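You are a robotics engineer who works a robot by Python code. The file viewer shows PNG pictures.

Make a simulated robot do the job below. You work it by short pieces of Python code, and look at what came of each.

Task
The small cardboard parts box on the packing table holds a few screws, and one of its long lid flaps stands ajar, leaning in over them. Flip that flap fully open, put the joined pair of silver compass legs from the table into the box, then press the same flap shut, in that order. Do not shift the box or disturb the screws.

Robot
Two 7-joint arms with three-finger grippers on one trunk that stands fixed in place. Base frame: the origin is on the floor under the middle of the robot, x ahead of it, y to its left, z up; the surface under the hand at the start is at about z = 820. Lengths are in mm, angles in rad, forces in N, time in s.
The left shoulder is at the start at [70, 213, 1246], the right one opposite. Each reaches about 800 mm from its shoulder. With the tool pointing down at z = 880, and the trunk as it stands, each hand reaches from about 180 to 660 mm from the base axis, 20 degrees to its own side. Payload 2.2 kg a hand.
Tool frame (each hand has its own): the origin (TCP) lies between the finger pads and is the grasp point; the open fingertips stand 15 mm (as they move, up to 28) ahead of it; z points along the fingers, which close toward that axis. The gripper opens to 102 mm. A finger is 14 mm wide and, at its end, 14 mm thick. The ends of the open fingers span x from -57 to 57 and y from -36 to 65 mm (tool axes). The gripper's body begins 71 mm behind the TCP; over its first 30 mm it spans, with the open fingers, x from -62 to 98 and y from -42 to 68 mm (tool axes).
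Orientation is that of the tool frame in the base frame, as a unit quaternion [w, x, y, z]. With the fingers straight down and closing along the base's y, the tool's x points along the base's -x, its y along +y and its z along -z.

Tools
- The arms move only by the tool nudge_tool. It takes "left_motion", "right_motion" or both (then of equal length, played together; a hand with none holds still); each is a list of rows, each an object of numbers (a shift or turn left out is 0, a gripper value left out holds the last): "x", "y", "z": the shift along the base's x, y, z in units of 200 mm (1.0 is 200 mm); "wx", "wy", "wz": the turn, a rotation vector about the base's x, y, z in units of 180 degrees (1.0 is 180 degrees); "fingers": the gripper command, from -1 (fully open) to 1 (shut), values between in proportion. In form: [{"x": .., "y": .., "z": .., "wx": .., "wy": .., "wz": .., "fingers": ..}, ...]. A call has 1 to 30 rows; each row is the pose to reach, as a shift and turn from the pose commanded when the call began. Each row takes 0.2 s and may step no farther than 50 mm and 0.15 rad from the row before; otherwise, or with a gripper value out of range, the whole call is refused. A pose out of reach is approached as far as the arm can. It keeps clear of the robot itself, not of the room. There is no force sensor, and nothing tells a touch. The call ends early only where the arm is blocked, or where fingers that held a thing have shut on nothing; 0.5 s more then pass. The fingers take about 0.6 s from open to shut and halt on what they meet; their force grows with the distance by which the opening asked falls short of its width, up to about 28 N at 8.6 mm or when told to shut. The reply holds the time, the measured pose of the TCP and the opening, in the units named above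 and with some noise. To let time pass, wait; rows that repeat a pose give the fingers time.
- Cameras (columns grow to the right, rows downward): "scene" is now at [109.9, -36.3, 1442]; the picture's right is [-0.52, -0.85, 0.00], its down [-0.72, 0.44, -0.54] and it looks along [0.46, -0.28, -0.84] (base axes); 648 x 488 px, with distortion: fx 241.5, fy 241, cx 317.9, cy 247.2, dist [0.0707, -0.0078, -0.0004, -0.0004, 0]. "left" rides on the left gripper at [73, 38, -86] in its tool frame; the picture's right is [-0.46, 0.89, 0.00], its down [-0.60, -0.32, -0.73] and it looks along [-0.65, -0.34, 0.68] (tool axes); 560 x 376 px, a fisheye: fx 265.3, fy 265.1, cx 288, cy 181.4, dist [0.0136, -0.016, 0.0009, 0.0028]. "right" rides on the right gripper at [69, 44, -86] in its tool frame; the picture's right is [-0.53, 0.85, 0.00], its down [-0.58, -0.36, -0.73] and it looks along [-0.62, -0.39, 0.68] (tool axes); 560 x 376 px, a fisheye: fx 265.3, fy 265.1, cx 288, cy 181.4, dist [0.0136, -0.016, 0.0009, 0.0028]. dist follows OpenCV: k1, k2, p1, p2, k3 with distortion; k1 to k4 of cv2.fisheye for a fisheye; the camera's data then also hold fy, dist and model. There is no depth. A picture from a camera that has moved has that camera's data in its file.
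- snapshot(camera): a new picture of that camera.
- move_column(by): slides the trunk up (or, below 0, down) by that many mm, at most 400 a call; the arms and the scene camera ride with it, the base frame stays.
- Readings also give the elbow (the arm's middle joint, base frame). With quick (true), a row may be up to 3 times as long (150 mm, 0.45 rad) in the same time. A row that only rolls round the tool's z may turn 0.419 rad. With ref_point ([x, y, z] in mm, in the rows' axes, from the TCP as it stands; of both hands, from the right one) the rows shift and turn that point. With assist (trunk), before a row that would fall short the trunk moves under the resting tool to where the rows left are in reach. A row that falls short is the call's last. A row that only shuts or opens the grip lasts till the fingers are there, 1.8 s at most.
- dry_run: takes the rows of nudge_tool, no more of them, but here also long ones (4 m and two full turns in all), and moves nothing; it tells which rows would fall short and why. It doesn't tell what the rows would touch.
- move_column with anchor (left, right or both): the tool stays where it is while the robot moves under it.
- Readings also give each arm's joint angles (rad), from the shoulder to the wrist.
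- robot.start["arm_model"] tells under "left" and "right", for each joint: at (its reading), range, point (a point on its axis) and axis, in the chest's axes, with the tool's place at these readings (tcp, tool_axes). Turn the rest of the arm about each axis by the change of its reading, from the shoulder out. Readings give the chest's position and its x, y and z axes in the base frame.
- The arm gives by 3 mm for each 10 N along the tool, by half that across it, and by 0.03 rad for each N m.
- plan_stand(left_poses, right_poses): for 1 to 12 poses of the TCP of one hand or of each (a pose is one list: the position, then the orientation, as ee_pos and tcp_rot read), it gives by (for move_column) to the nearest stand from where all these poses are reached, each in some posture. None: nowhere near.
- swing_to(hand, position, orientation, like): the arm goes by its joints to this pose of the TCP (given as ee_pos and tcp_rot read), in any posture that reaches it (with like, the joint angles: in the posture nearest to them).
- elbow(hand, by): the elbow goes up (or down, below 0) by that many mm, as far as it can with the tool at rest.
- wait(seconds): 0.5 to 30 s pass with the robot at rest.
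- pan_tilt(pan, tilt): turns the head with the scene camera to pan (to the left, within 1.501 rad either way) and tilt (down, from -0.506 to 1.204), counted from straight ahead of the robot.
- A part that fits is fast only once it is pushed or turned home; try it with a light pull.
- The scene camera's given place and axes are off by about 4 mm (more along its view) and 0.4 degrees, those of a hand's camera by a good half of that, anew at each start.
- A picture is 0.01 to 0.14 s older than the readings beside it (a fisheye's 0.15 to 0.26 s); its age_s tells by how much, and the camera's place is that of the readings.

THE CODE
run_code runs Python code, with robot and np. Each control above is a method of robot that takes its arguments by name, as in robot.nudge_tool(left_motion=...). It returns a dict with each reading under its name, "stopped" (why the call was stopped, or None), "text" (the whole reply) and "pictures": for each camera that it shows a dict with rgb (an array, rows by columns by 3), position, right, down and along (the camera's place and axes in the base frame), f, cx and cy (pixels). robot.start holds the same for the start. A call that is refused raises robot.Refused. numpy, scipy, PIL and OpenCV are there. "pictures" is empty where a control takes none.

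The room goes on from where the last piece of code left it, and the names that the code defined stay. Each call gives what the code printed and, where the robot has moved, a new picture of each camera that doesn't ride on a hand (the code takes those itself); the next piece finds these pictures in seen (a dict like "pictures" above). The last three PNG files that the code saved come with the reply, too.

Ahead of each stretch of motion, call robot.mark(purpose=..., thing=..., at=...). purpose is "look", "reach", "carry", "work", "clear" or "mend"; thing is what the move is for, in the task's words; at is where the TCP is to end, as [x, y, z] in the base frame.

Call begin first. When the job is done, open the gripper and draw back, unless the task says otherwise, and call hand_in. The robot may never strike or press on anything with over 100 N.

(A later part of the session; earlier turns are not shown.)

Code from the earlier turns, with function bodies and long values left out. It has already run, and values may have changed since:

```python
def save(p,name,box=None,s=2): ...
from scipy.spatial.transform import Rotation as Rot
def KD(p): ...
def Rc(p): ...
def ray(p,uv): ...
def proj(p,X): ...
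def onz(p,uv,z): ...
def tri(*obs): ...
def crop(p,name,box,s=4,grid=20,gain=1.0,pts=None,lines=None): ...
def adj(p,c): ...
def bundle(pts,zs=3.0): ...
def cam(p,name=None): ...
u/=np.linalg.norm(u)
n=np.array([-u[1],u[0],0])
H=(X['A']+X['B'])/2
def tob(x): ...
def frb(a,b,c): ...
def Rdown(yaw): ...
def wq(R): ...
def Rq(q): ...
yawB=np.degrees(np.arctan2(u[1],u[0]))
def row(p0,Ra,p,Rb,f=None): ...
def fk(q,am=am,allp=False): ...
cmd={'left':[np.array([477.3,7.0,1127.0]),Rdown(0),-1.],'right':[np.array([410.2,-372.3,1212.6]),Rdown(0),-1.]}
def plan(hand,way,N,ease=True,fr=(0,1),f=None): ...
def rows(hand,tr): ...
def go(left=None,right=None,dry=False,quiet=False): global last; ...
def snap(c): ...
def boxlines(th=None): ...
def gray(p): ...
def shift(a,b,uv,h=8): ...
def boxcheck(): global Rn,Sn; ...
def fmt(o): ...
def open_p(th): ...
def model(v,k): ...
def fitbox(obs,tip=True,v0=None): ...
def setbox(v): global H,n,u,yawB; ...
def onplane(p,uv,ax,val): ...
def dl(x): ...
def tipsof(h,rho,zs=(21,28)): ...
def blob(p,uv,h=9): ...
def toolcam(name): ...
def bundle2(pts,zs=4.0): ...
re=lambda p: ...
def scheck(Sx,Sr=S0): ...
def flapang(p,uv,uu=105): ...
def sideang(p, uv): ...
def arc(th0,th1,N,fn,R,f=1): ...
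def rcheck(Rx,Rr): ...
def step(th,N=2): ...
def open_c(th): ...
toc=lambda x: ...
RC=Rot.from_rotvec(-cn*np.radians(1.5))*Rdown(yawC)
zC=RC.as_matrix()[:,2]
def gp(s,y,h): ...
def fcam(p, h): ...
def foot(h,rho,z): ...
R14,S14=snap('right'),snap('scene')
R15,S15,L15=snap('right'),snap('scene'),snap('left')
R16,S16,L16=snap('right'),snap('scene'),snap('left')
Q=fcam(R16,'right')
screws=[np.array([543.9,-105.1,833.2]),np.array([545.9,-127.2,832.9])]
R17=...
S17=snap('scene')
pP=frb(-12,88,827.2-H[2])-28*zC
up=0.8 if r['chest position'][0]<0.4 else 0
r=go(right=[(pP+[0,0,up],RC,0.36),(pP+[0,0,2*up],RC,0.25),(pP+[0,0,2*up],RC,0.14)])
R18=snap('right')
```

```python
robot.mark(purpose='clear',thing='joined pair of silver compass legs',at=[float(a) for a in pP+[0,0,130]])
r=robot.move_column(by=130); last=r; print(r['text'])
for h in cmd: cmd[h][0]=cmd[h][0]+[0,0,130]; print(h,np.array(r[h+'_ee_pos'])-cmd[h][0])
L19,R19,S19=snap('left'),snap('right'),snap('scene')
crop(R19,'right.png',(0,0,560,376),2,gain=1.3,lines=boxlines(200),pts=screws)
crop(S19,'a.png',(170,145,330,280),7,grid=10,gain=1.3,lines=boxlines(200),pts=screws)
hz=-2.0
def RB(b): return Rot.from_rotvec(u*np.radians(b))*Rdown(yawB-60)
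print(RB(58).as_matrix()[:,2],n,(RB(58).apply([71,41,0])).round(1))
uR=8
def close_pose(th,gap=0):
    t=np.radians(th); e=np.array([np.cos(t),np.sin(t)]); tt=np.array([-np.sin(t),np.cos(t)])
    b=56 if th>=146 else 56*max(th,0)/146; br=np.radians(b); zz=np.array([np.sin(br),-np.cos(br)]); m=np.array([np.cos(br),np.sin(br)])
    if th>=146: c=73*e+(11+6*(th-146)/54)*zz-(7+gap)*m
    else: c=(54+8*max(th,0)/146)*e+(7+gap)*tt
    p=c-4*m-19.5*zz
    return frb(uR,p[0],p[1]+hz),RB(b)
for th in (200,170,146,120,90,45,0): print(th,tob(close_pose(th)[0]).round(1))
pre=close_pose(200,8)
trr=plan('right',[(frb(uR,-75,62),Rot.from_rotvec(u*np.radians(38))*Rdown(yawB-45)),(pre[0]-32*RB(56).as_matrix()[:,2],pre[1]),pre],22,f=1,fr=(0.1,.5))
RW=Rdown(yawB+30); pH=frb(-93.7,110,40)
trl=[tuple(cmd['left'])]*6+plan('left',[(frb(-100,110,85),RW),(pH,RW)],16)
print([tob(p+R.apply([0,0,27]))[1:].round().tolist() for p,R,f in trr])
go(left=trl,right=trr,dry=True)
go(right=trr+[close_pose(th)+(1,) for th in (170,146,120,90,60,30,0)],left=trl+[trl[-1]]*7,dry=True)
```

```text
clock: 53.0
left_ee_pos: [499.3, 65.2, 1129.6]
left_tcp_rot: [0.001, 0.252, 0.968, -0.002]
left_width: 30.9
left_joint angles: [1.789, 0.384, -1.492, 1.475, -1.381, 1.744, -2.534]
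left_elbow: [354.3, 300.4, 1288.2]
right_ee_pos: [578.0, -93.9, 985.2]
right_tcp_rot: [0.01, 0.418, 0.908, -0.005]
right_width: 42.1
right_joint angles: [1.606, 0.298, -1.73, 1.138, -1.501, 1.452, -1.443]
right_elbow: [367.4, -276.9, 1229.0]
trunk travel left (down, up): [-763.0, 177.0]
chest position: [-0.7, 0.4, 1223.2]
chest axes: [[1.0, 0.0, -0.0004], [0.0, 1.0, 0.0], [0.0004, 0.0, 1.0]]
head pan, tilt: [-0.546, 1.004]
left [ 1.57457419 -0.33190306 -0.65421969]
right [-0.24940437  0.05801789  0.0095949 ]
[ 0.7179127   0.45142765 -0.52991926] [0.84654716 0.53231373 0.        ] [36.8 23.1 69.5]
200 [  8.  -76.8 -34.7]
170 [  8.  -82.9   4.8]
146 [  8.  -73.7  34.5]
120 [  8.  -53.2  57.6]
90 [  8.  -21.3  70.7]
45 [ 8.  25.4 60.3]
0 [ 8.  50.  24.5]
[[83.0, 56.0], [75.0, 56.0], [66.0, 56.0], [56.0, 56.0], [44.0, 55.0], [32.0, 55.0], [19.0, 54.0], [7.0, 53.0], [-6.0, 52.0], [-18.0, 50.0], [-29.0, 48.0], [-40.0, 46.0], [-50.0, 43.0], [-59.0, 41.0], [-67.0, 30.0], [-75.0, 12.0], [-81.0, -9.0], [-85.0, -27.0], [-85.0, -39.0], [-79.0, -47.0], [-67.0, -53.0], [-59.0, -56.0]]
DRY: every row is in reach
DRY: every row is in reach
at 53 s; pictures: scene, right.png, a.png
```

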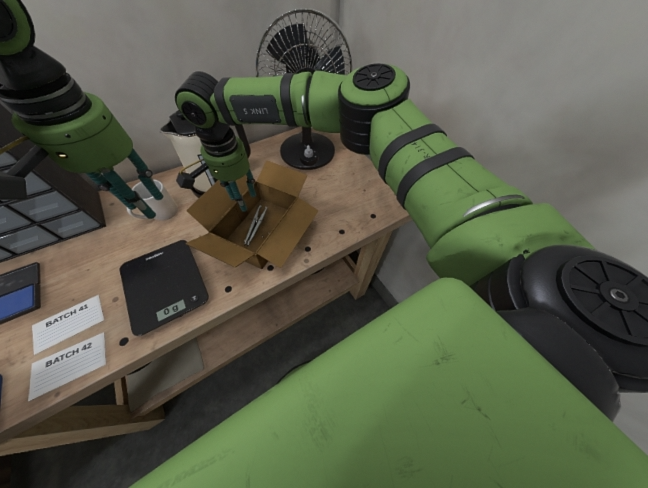

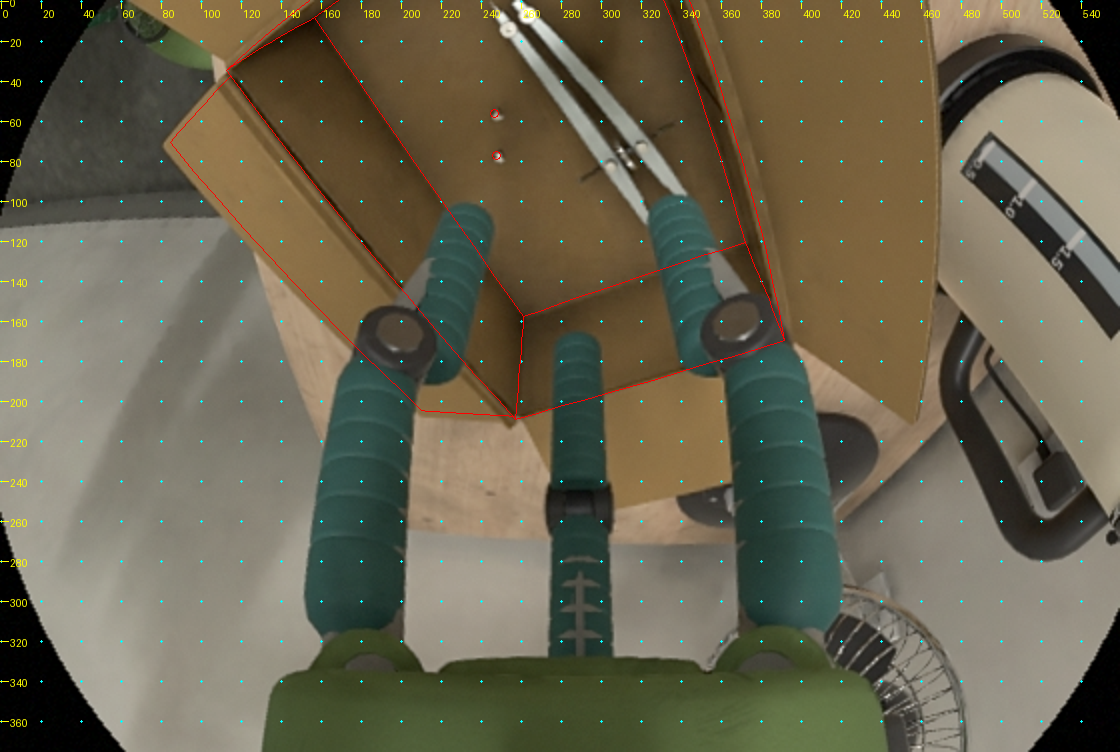

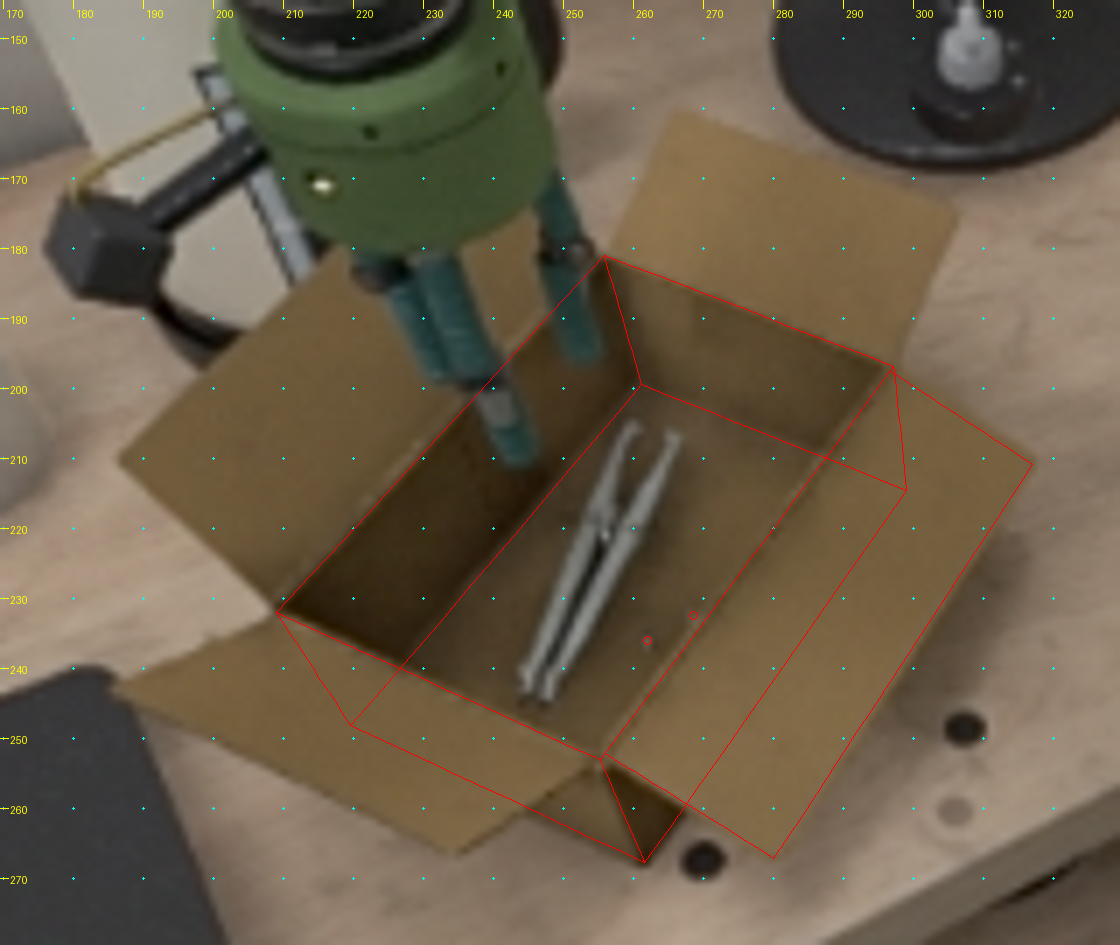

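```python
trr=plan('right',[(frb(uR,-80,60),Rot.from_rotvec(u*np.radians(38))*Rdown(yawB-45)),(pre[0]-37*RB(56).as_matrix()[:,2],pre[1]),pre],22,f=1,fr=(0.1,.5))
robot.mark(purpose='reach',thing='open long lid flap (the other hand: the rim of the box)',at=[float(a) for a in pre[0]])
r=go(left=trl,right=trr); print(r['text'])
L20,R20,S20=snap('left'),snap('right'),snap('scene')
QL=fcam(L20,'left'); QR=fcam(R20,'right')
lrim=[(frb(-103.3,3,0),frb(-103.3,141,0)),(frb(-107.5,0,0),frb(-107.5,144,0))]
crop(QL,'left.png',(60,0,420,260),3,gain=1.3,lines=lrim+foot('left',22.7,H[2]))
crop(QR,'right.png',(0,0,560,376),2,gain=1.3,lines=boxlines(200),pts=tipsof('left',22.7))
print([tob(t).round(1) for t in tipsof('left',22.7,(28,))])
```

```text
left pos [554.1, -14.2, 943.2] err [ 0.2 -0.6  0.9] rot err [0.25 0.06 0.18] w 30.9 chest [-1.1, -1.4, 1225.4] stopped None t 59.6
right pos [444.7, -201.3, 861.1] err [-1.4  0.3  0.2] rot err [-0.22 -0.21 -0.13] w 0.4 chest [-1.1, -1.4, 1225.4] stopped None t 59.6
clock: 59.6
left_ee_pos: [554.1, -14.2, 943.2]
left_tcp_rot: [-0.001, 0.239, 0.971, 0.002]
left_width: 30.9
left_joint angles: [1.473, 0.031, -1.658, 0.977, -1.604, 1.443, -2.674]
left_elbow: [370.4, 193.3, 1192.4]
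right_ee_pos: [444.7, -201.3, 861.1]
right_tcp_rot: [-0.006, 0.756, 0.456, 0.47]
right_width: 0.4
right_joint angles: [-0.08, 1.009, -0.546, 2.084, -2.717, 0.442, -0.124]
right_elbow: [82.7, -459.2, 1052.8]
left joints allow a turn about the tool's z of: [0.175, -5.585]
right joints allow a turn about the tool's z of: [4.189, -2.967]
trunk travel left (down, up): [-763.0, 177.0]
chest position: [-1.1, -1.4, 1225.4]
chest axes: [[1.0, 0.0, 0.0001], [0.0, 1.0, -0.0001], [-0.0001, 0.0001, 1.0]]
head pan, tilt: [-0.546, 1.004]
[array([-104.6,  129.6,   13. ]), array([-70.5, 110. ,  12.9]), array([-104.5,   90.3,   13. ])]
at 60 s; pictures: scene, left.png, right.png
```

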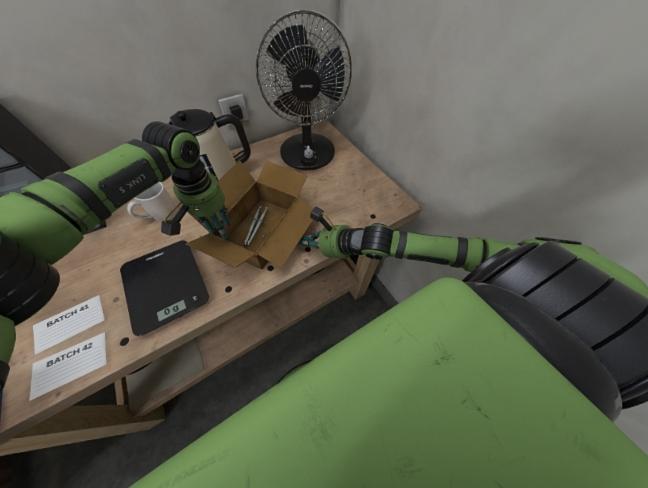

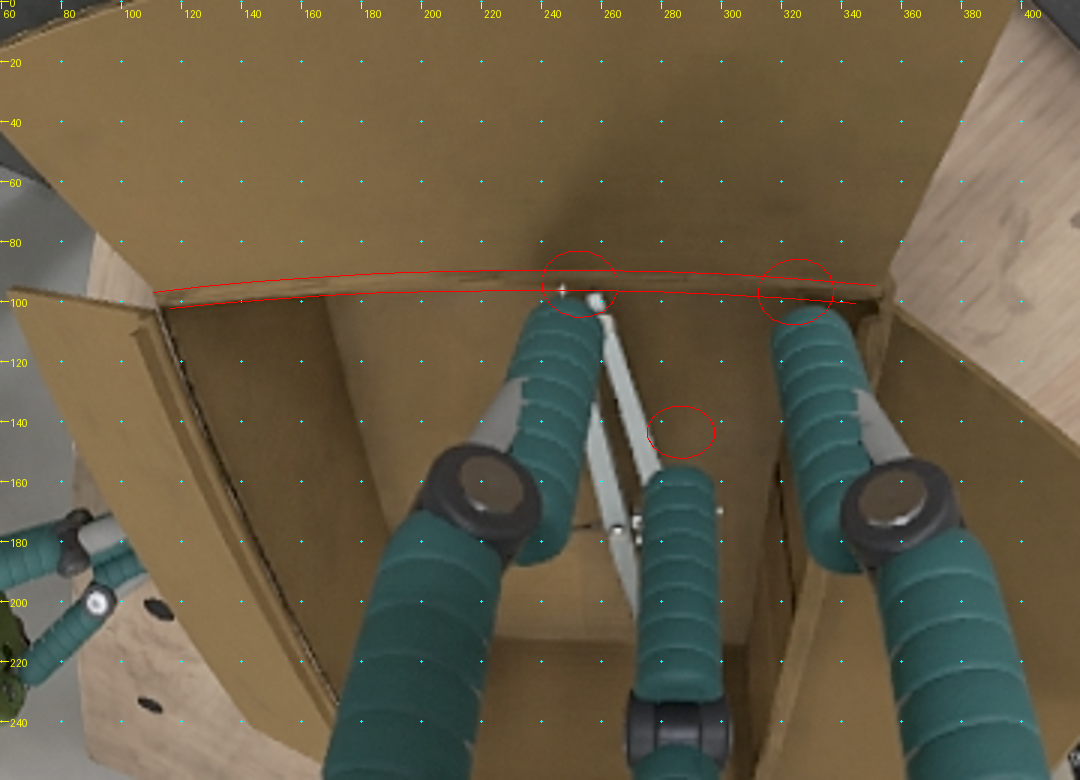

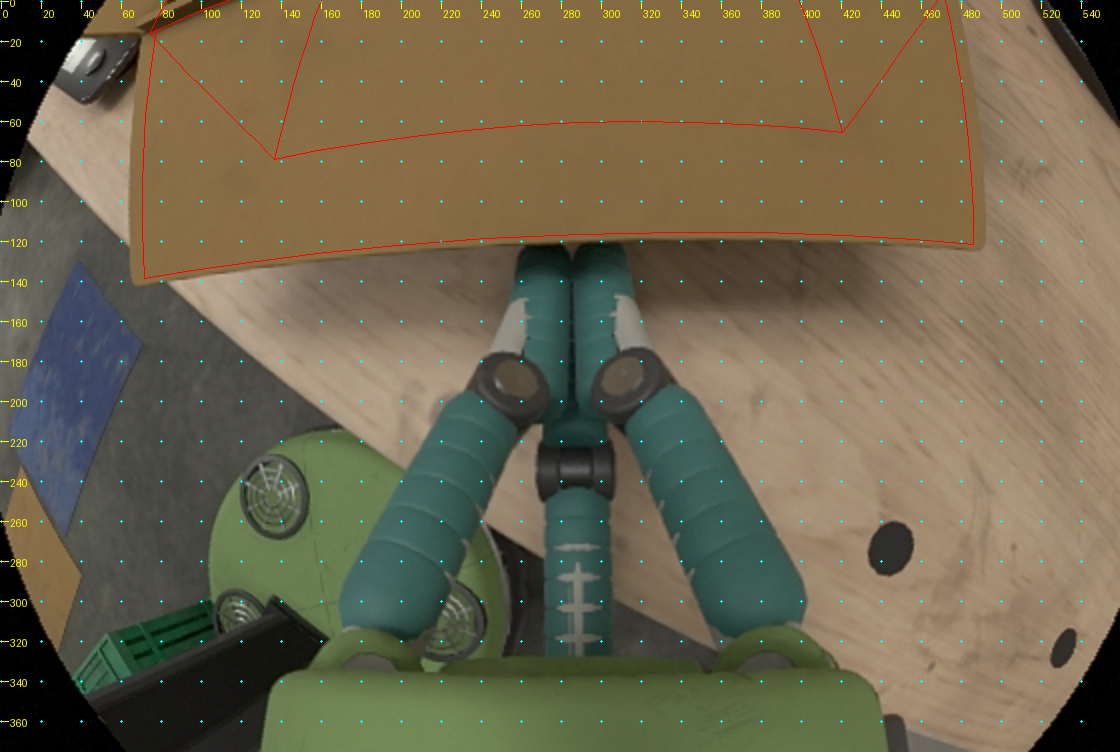

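```python
pHold=frb(-94.2,110,24.2)
robot.mark(purpose='work',thing='cardboard parts box: hold it steady by its rim',at=[float(a) for a in pHold])
r=go(left=plan('left',[(pHold,RW)],5),right=plan('right',[close_pose(200,2.5)],5))
L21,R21,S21=snap('left'),snap('right'),snap('scene')
SP=dict(A0=(261,266),lN=(234,265),lF=(188,242),rN=(305,175),rF=(267,162),C=(256,181))
def scheck(Sx,Sr):
    ref=(shift(Sr,Sx,(228,289))+shift(Sr,Sx,(307,153)))/2
    return {k:(shift(Sr,Sx,uv,6)-ref).round(2) for k,uv in SP.items()}
print(fmt(scheck(S21,S20)),tob(r['left_ee_pos']))
crop(L21,'left.png',(20,0,420,270),3,gain=1.3)
```

```text
left pos [552.4, -12.5, 931.2] err [-1.2  0.7  4.7] rot err [ 0.22 -0.06  0.18] w 30.9 chest [-0.8, -0.9, 1225.3] stopped None t 61.1
right pos [446.6, -199.4, 867.1] err [-2.1  0.5  1.6] rot err [-0.19 -0.16  0.01] w 0.4 chest [-0.8, -0.9, 1225.3] stopped None t 61.1
A0(0.01,-0.08) lN(0.08,-0.10) lF(0.60,0.16) rN(-0.02,0.04) rF(0.09,0.08) C(-0.02,-0.08) [-95.44326046 109.37224205  28.94578031]
at 61 s; pictures: scene, left.png
```

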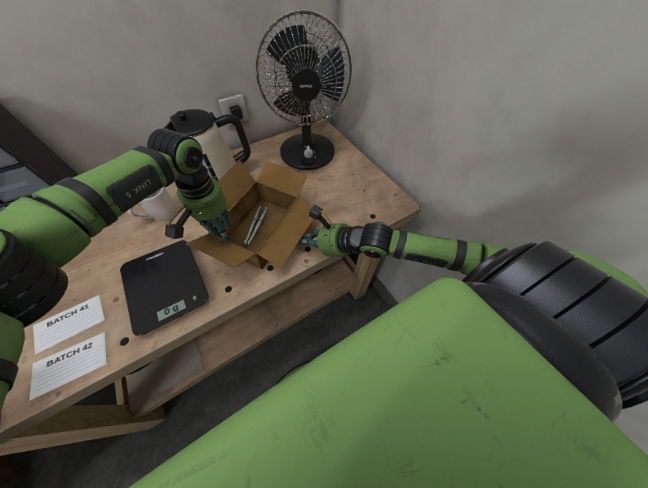

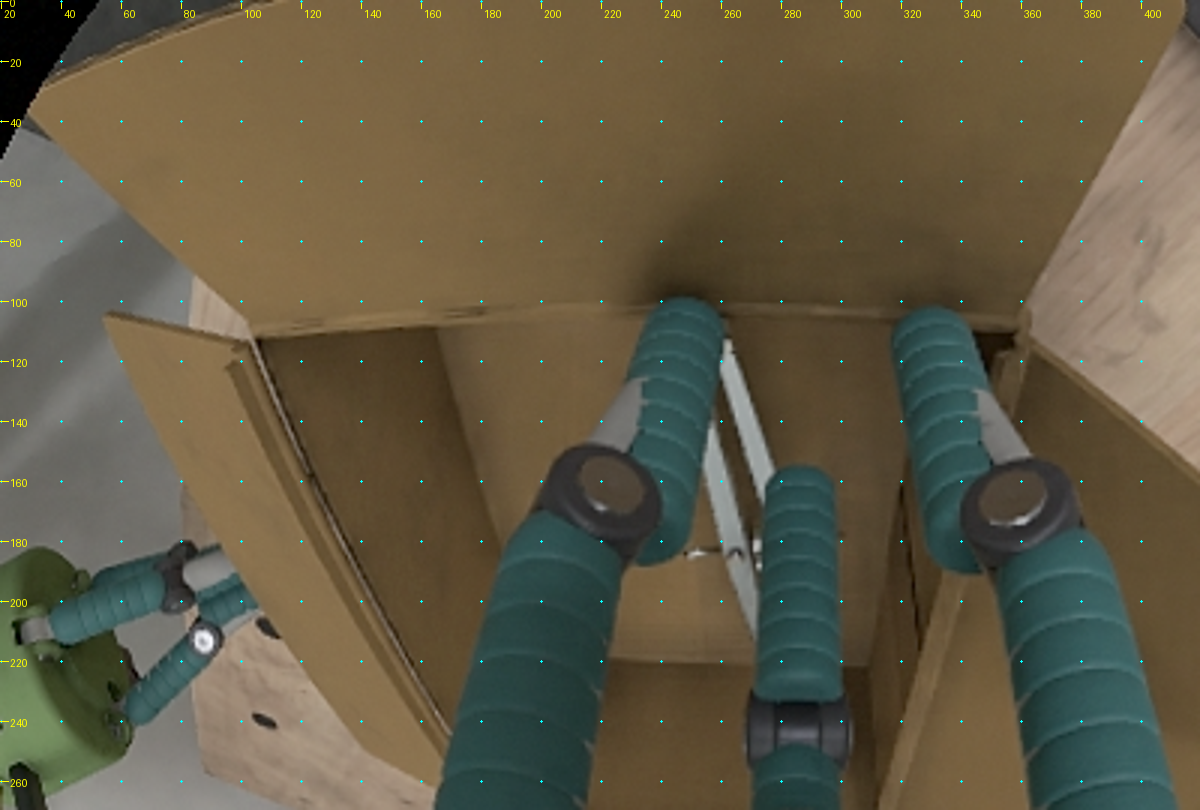

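```python
def carc(th0,th1,N):
    t=np.arange(1,N+1)/N; e=0.4*t+0.6*(3*t**2-2*t**3)
    return [close_pose(th0+(th1-th0)*x)+(1,) for x in e]
def lcheck(Lx,Lr): return {k:shift(Lr,Lx,uv,7) for k,uv in dict(lN=(36,37),D=(358,110),comp=(264,184)).items()}
robot.mark(purpose='work',thing='same long lid flap: press it shut',at=[float(a) for a in close_pose(0)[0]])
r=go(right=carc(200,176,6))
L22,R22,S22=snap('left'),snap('right'),snap('scene')
print(fmt(scheck(S22,S21)),'|',fmt(lcheck(L22,L21)),tob(r['left_ee_pos']))
crop(L22,'left.png',(0,0,420,300),3,gain=1.3)
crop(R22,'right.png',(0,0,560,376),2,gain=1.3,lines=boxlines(176))
```

```text
right pos [444.7, -203.0, 900.4] err [ 0.3 -0.4  1.3] rot err [-0.22 -0.21 -0.13] w 0.4 chest [-0.6, -1.0, 1225.2] stopped None t 63.6
A0(0.00,0.03) lN(0.01,0.06) lF(0.09,0.11) rN(-0.39,-0.02) rF(-0.55,-0.08) C(-0.45,0.02) | lN(-0.05,0.11) D(1.10,-0.55) comp(0.65,0.29) [-95.05141022 109.24397127  28.54578031]
at 64 s; pictures: scene, left.png, right.png
```

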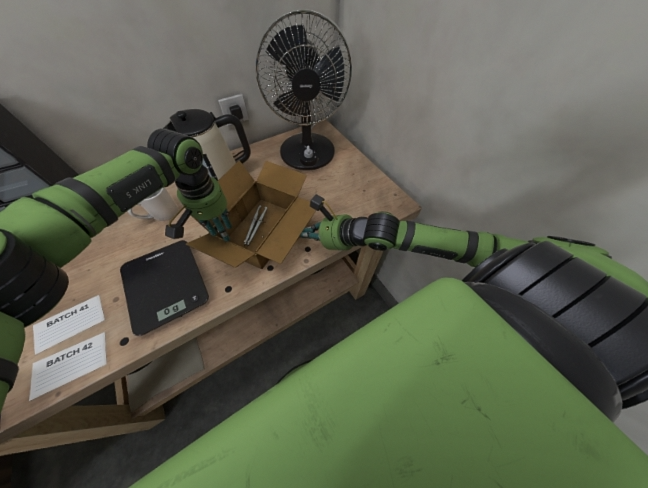

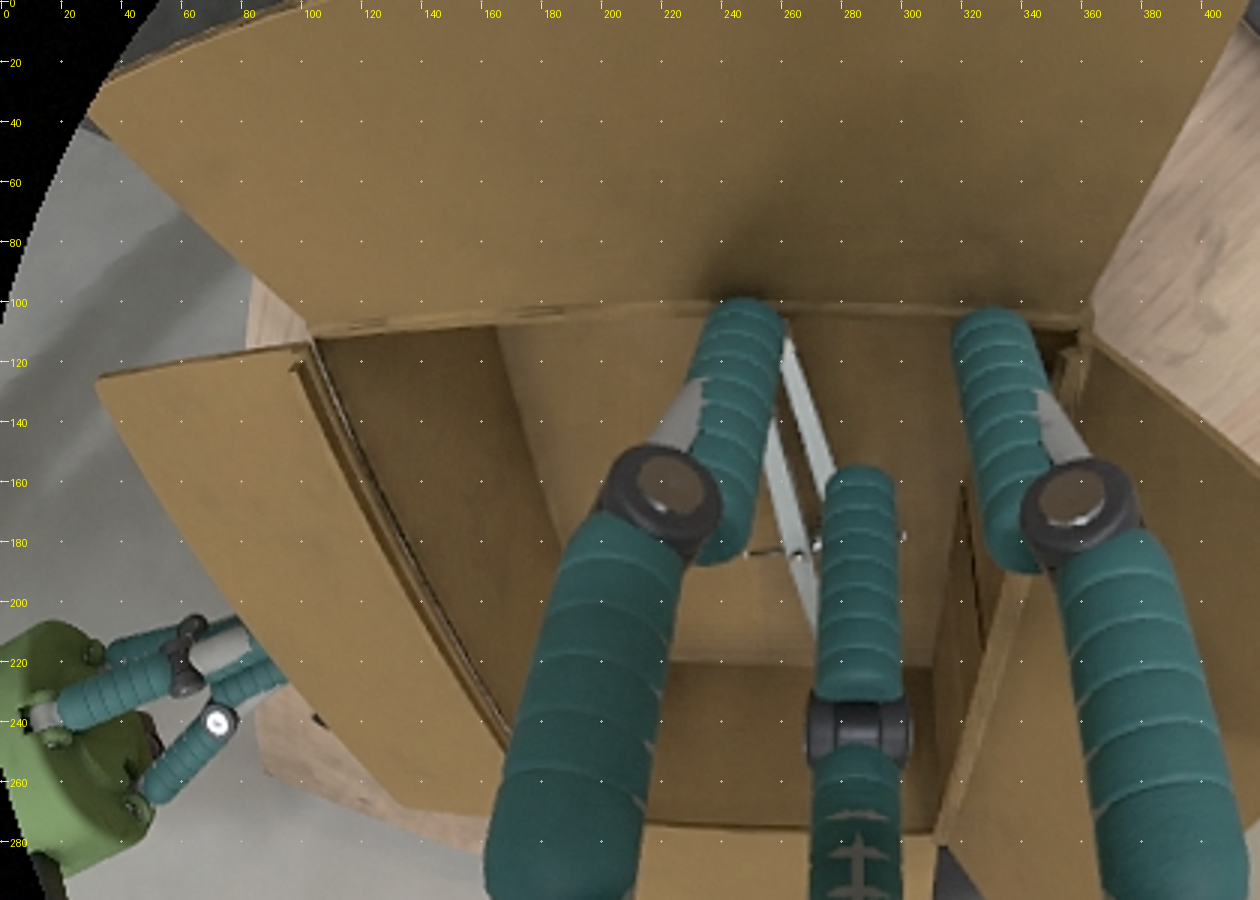

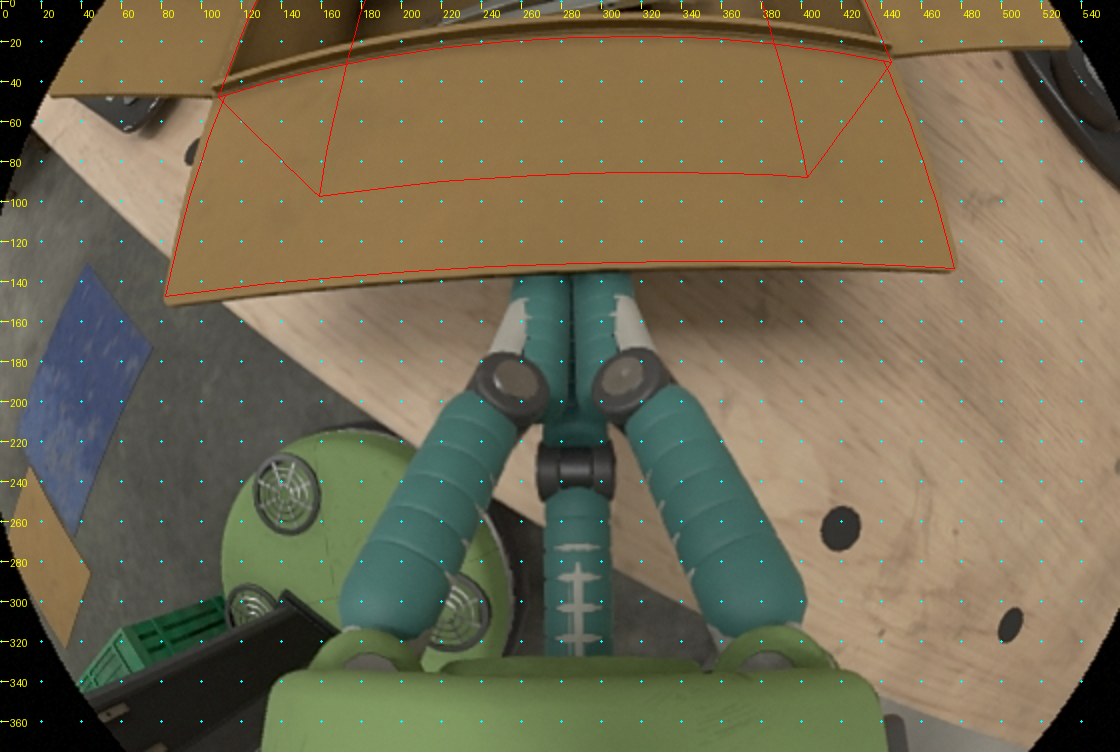

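```python
r=go(right=carc(176,100,14))
L23,R23,S23=snap('left'),snap('right'),snap('scene')
print(fmt(scheck(S23,S21)),'|',fmt(lcheck(L23,L21)),tob(r['left_ee_pos']),r['right_joint angles'],r['right_elbow'])
crop(L23,'left.png',(0,0,420,330),3,gain=1.3)
crop(R23,'right.png',(0,0,560,376),2,gain=1.3,lines=boxlines(100),pts=screws)
```

```text
right pos [485.8, -175.2, 972.0] err [-1.6  0.4  1.6] rot err [0.03 0.09 0.06] w 0.4 chest [-0.6, -0.9, 1225.2] stopped None t 66.8
A0(-0.05,-0.11) lN(0.24,-0.04) lF(0.20,0.15) rN(-1.96,-1.16) rF(4.87,-2.17) C(-0.64,-0.04) | lN(-0.08,0.21) D(1.16,-0.81) comp(1.19,0.22) [-95.18929631 109.21254793  28.54578031] [0.485, 0.88, -0.574, 2.183, -2.274, 1.281, -0.206] [186.6, -435.5, 1055.4]
at 67 s; pictures: scene, left.png, right.png
```

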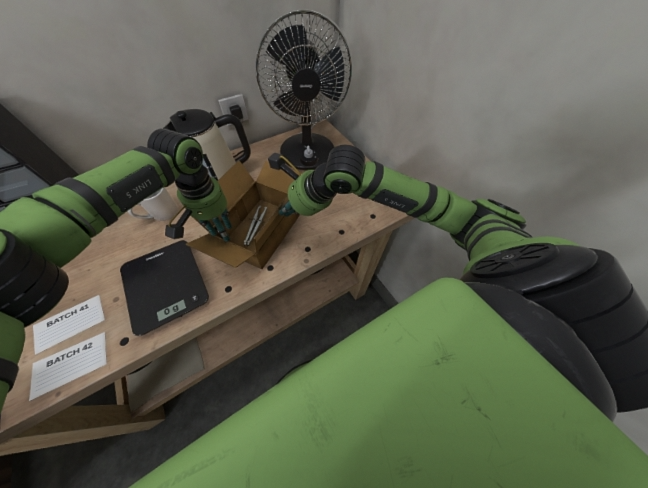

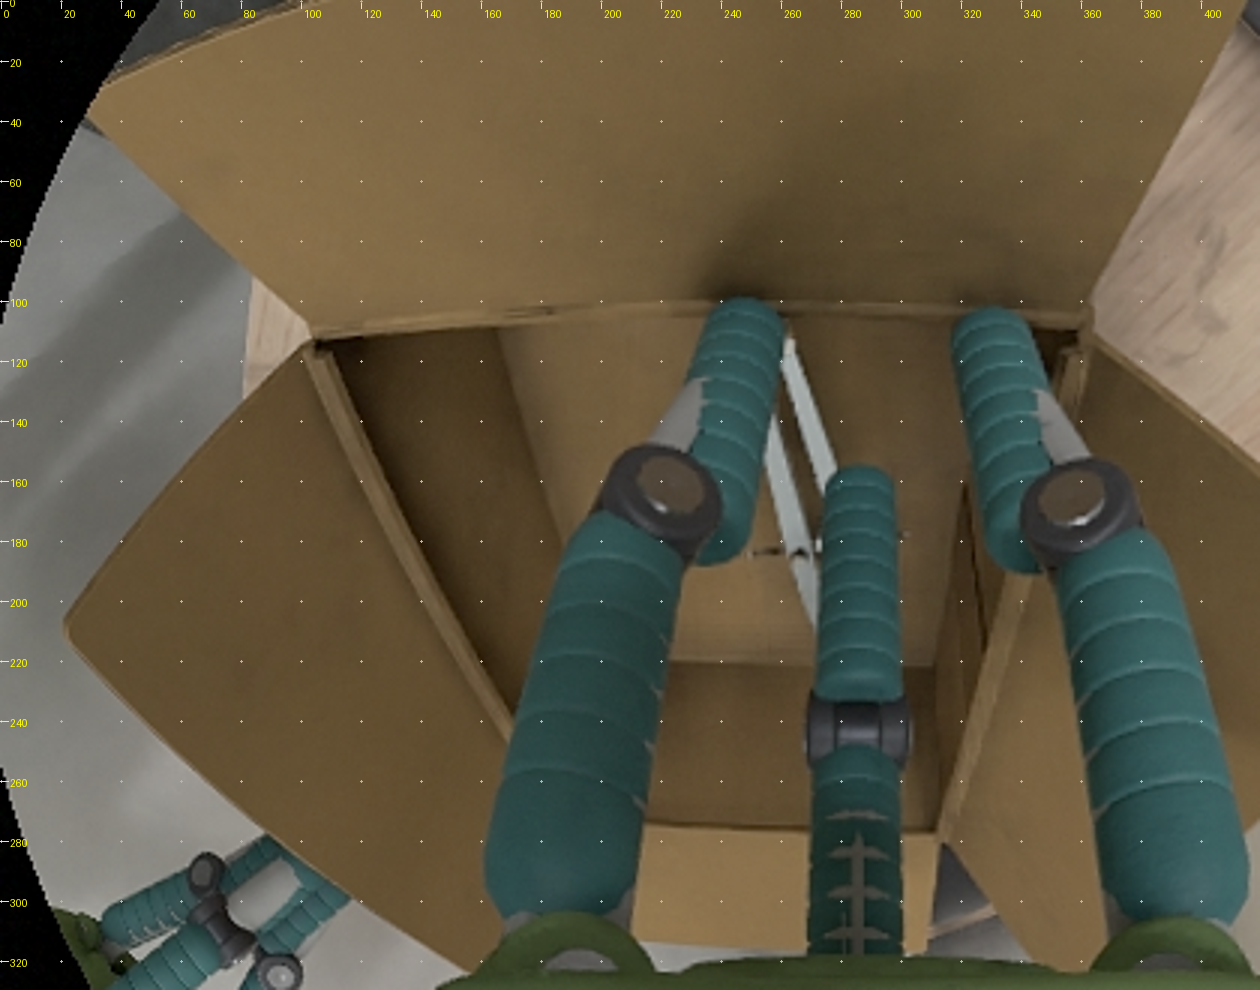

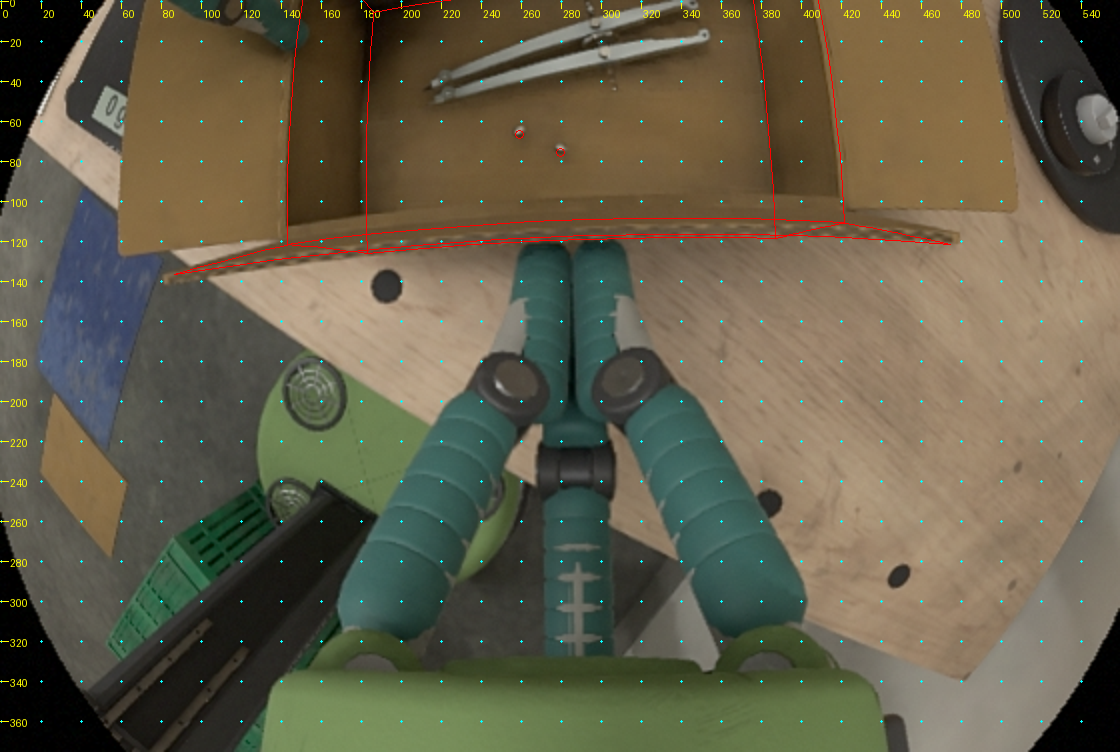

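```python
r=go(right=carc(100,7,16))
L24,R24,S24=snap('left'),snap('right'),snap('scene')
print(fmt(scheck(S24,S21)),'|',fmt(lcheck(L24,L21)),tob(r['left_ee_pos']),r['right_joint angles'],r['right_elbow'])
crop(L24,'left.png',(0,0,420,330),3,gain=1.3,lines=boxlines(0))
crop(R24,'right.png',(0,0,560,376),2,gain=1.3,lines=boxlines(0))
```

```text
right pos [555.3, -131.5, 934.9] err [-0.4  1.1  1.8] rot err [-0.03  0.17  0.1 ] w 0.4 chest [-0.7, -0.9, 1225.2] stopped None t 70.5
A0(-3.23,-0.84) lN(-2.79,-0.89) lF(-2.73,-0.71) rN(-4.92,4.80) rF(-2.07,-1.87) C(-10.47,3.38) | lN(-0.05,0.14) D(1.18,-1.12) comp(1.74,-0.16) [-95.3271824  109.18112459  28.44578031] [1.026, 0.365, -0.909, 1.339, -2.192, 1.789, -0.37] [327.6, -297.8, 1093.1]
at 70 s; pictures: scene, left.png, right.png
```

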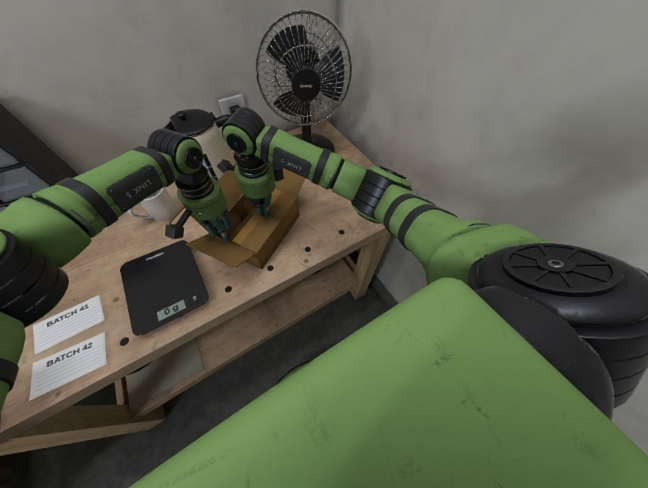

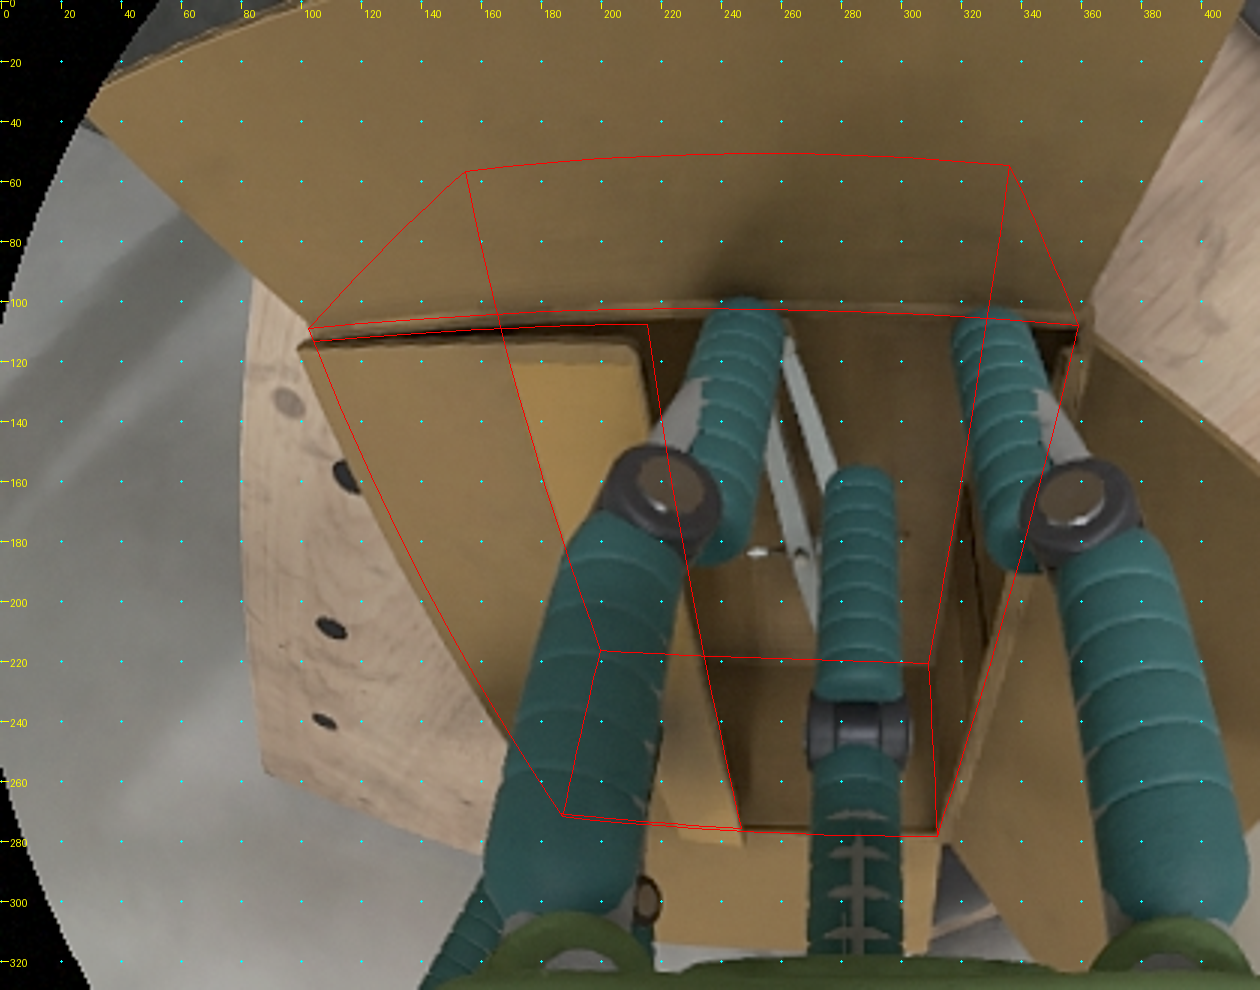

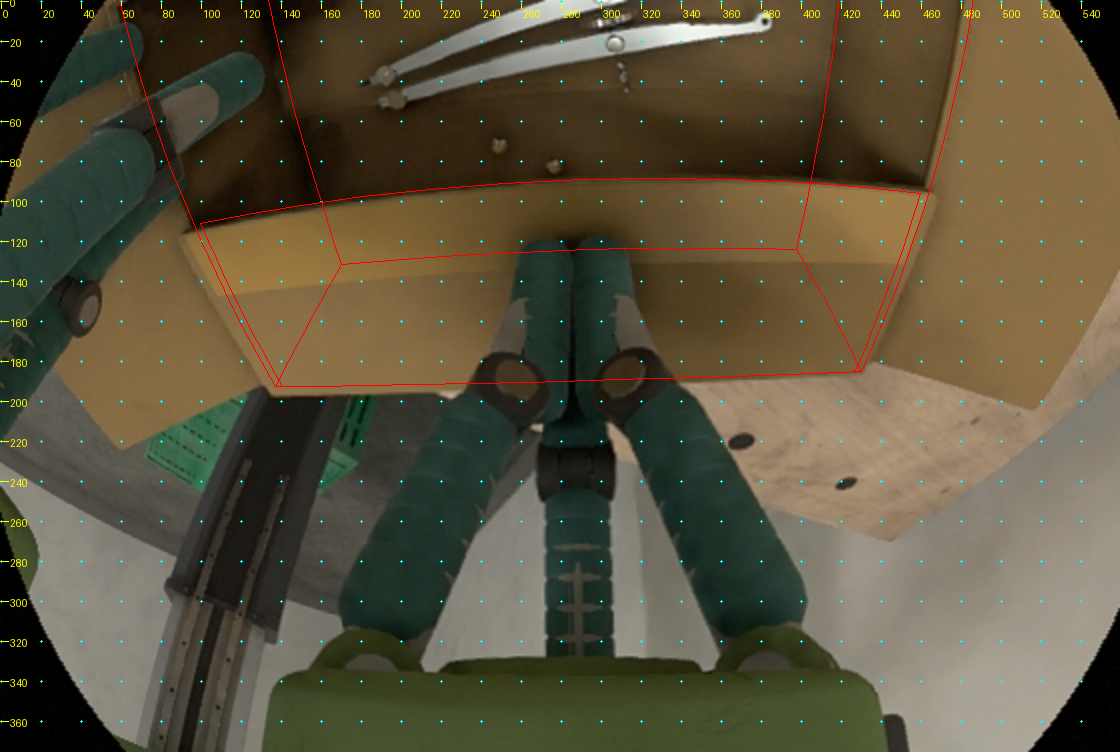

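```python
def fl(Lx): return [shift(L24,Lx,uv,6) for uv in [(208,119),(173,122),(245,279)]]
pc,Rc0=close_pose(0)
for z in (26.3,23.8):
    r=go(right=plan('right',[(frb(uR,50.5,z),Rc0)],3 if z>25 else 2))
    L25=snap('left'); print(z,tob(r['right_ee_pos']),fl(L25),fmt(lcheck(L25,L21)))
    if r['chest position'][0]<-1.2: break
R25,S25=snap('right'),snap('scene')
crop(L25,'left.png',(80,80,330,300),4,gain=1.3)
crop(R25,'right.png',(0,0,560,376),2,gain=1.3,lines=boxlines(0))
```

```text
right pos [556.3, -128.9, 928.9] err [-1.3  2.5  0.3] rot err [-0.08 -0.31  0.26] w 0.4 chest [-0.7, -0.8, 1225.2] stopped None t 71.3
26.3 [ 5.17085209 50.71245722 26.64578031] [array([ 3.62, -0.19]), array([ 2.43, -3.75]), array([ 1.78, -0.26])] lN(-0.06,0.16) D(1.17,-1.19) comp(1.80,-0.17)
right pos [555.9, -130.6, 927.6] err [-1.7  0.8  1.5] rot err [ 0.02 -0.26  0.1 ] w 0.4 chest [-0.8, -0.8, 1225.2] stopped None t 72.1
23.8 [ 6.39705676 49.46890501 25.34578031] [array([-2.7 , -0.64]), array([7.74, 1.24]), array([-5.04,  0.19])] lN(-0.06,0.15) D(1.20,-1.19) comp(1.79,-0.41)
at 72 s; pictures: scene, left.png, right.png
```

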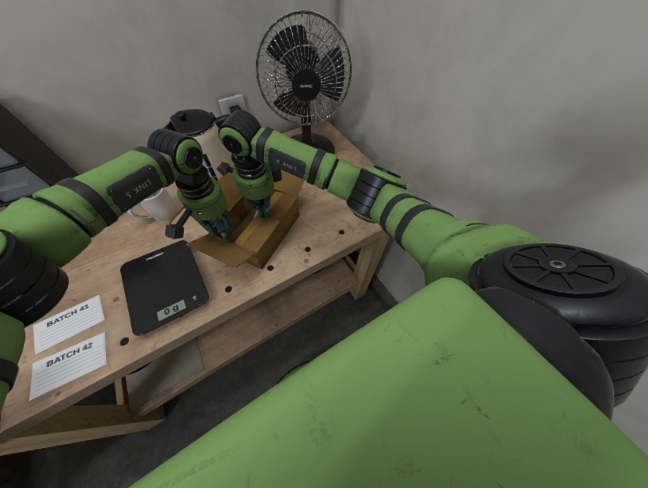

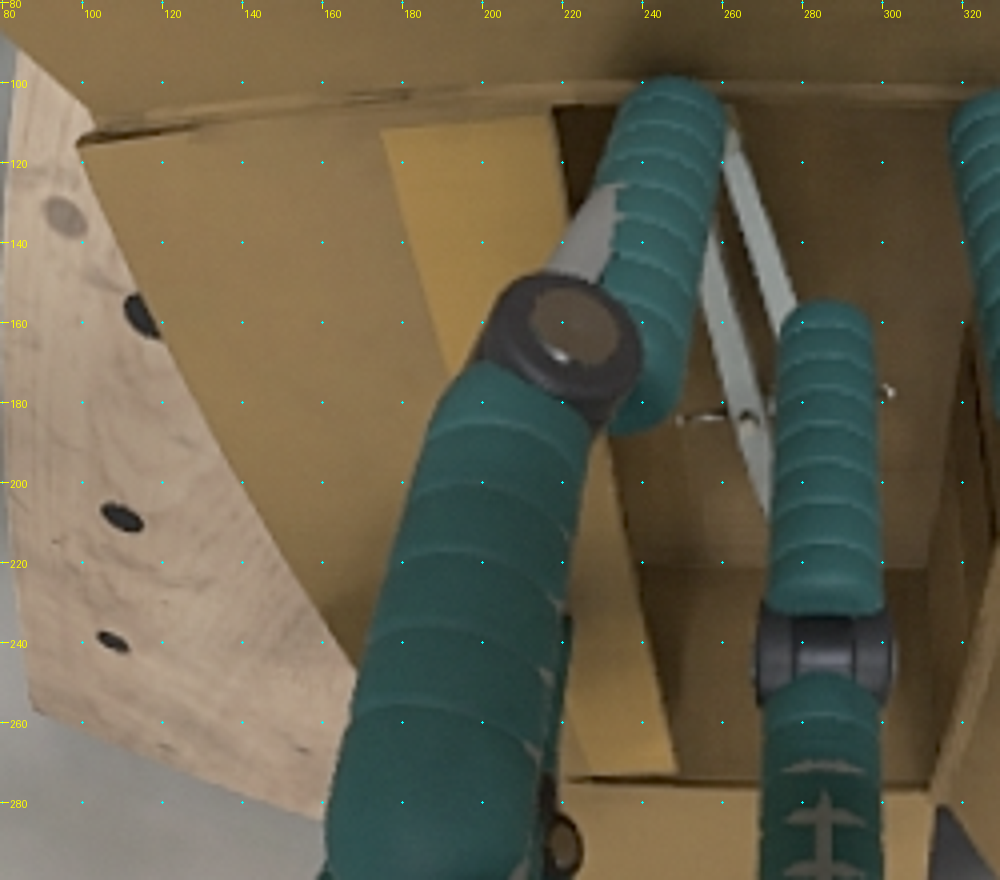

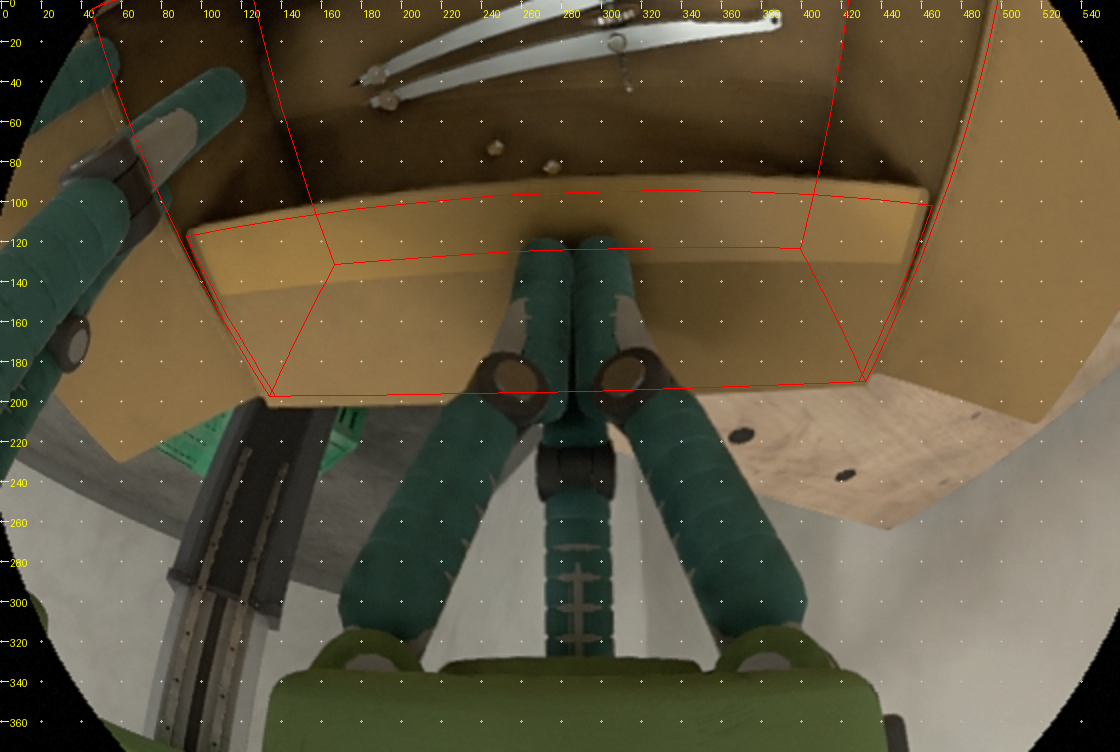

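```python
for nm,a,b in (('24 tipL',(L24,(211,120.5)),(R24,(89.5,116.5))),('24 tipR',(L24,(247.5,281.5)),(R24,(467.5,96))),('24 hingeL',(L24,(99,116.5)),(R24,(135,197.5))),('tipL',(L25,(217.5,108)),(R25,(92.5,115.5))),('tipR',(L25,(249,272.5)),(R25,(462.5,94))),('hingeL',(L25,(99,116.5)),(R25,(133,202.5)))):
    t=tri(a,b); print(nm,tob(t[0]).round(1),t[1])
print(last['text'])
crop(R25,'a.png',(400,70,500,210),7,gain=1.4,grid=10)
crop(R25,'b.png',(70,90,170,220),7,gain=1.4,grid=10)
```

```text
24 tipL [-103.7   72.2   10.8] [1.4, 1.4]
24 tipR [105.   72.9   6.2] [1.1, 1.1]
24 hingeL [-106.     1.1    6. ] [0.2, 0.2]
tipL [-103.7   72.    -0.5] [0.2, 0.2]
tipR [102.   74.   -2.7] [0.1, 0.1]
hingeL [-105.7    0.4    5.1] [0.0, 0.0]
clock: 72.1
left_ee_pos: [552.2, -12.7, 930.7]
left_tcp_rot: [-0.001, 0.239, 0.971, 0.002]
left_width: 30.9
left_joint angles: [1.45, 0.021, -1.669, 0.955, -1.613, 1.424, -2.683]
left_elbow: [369.0, 188.7, 1187.1]
right_ee_pos: [555.9, -130.6, 927.6]
right_tcp_rot: [0.001, 0.856, 0.517, 0.002]
right_width: 0.4
right_joint angles: [1.042, 0.335, -0.929, 1.274, -2.194, 1.798, -0.387]
right_elbow: [327.7, -290.5, 1091.3]
right joints allow a turn about the tool's z of: [3.665, -2.618]
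trunk travel left (down, up): [-763.0, 177.0]
chest position: [-0.8, -0.8, 1225.2]
chest axes: [[1.0, 0.0, 0.0009], [0.0, 1.0, 0.0], [-0.0009, 0.0, 1.0]]
head pan, tilt: [-0.546, 1.004]
at 72 s; pictures: a.png, b.png
```

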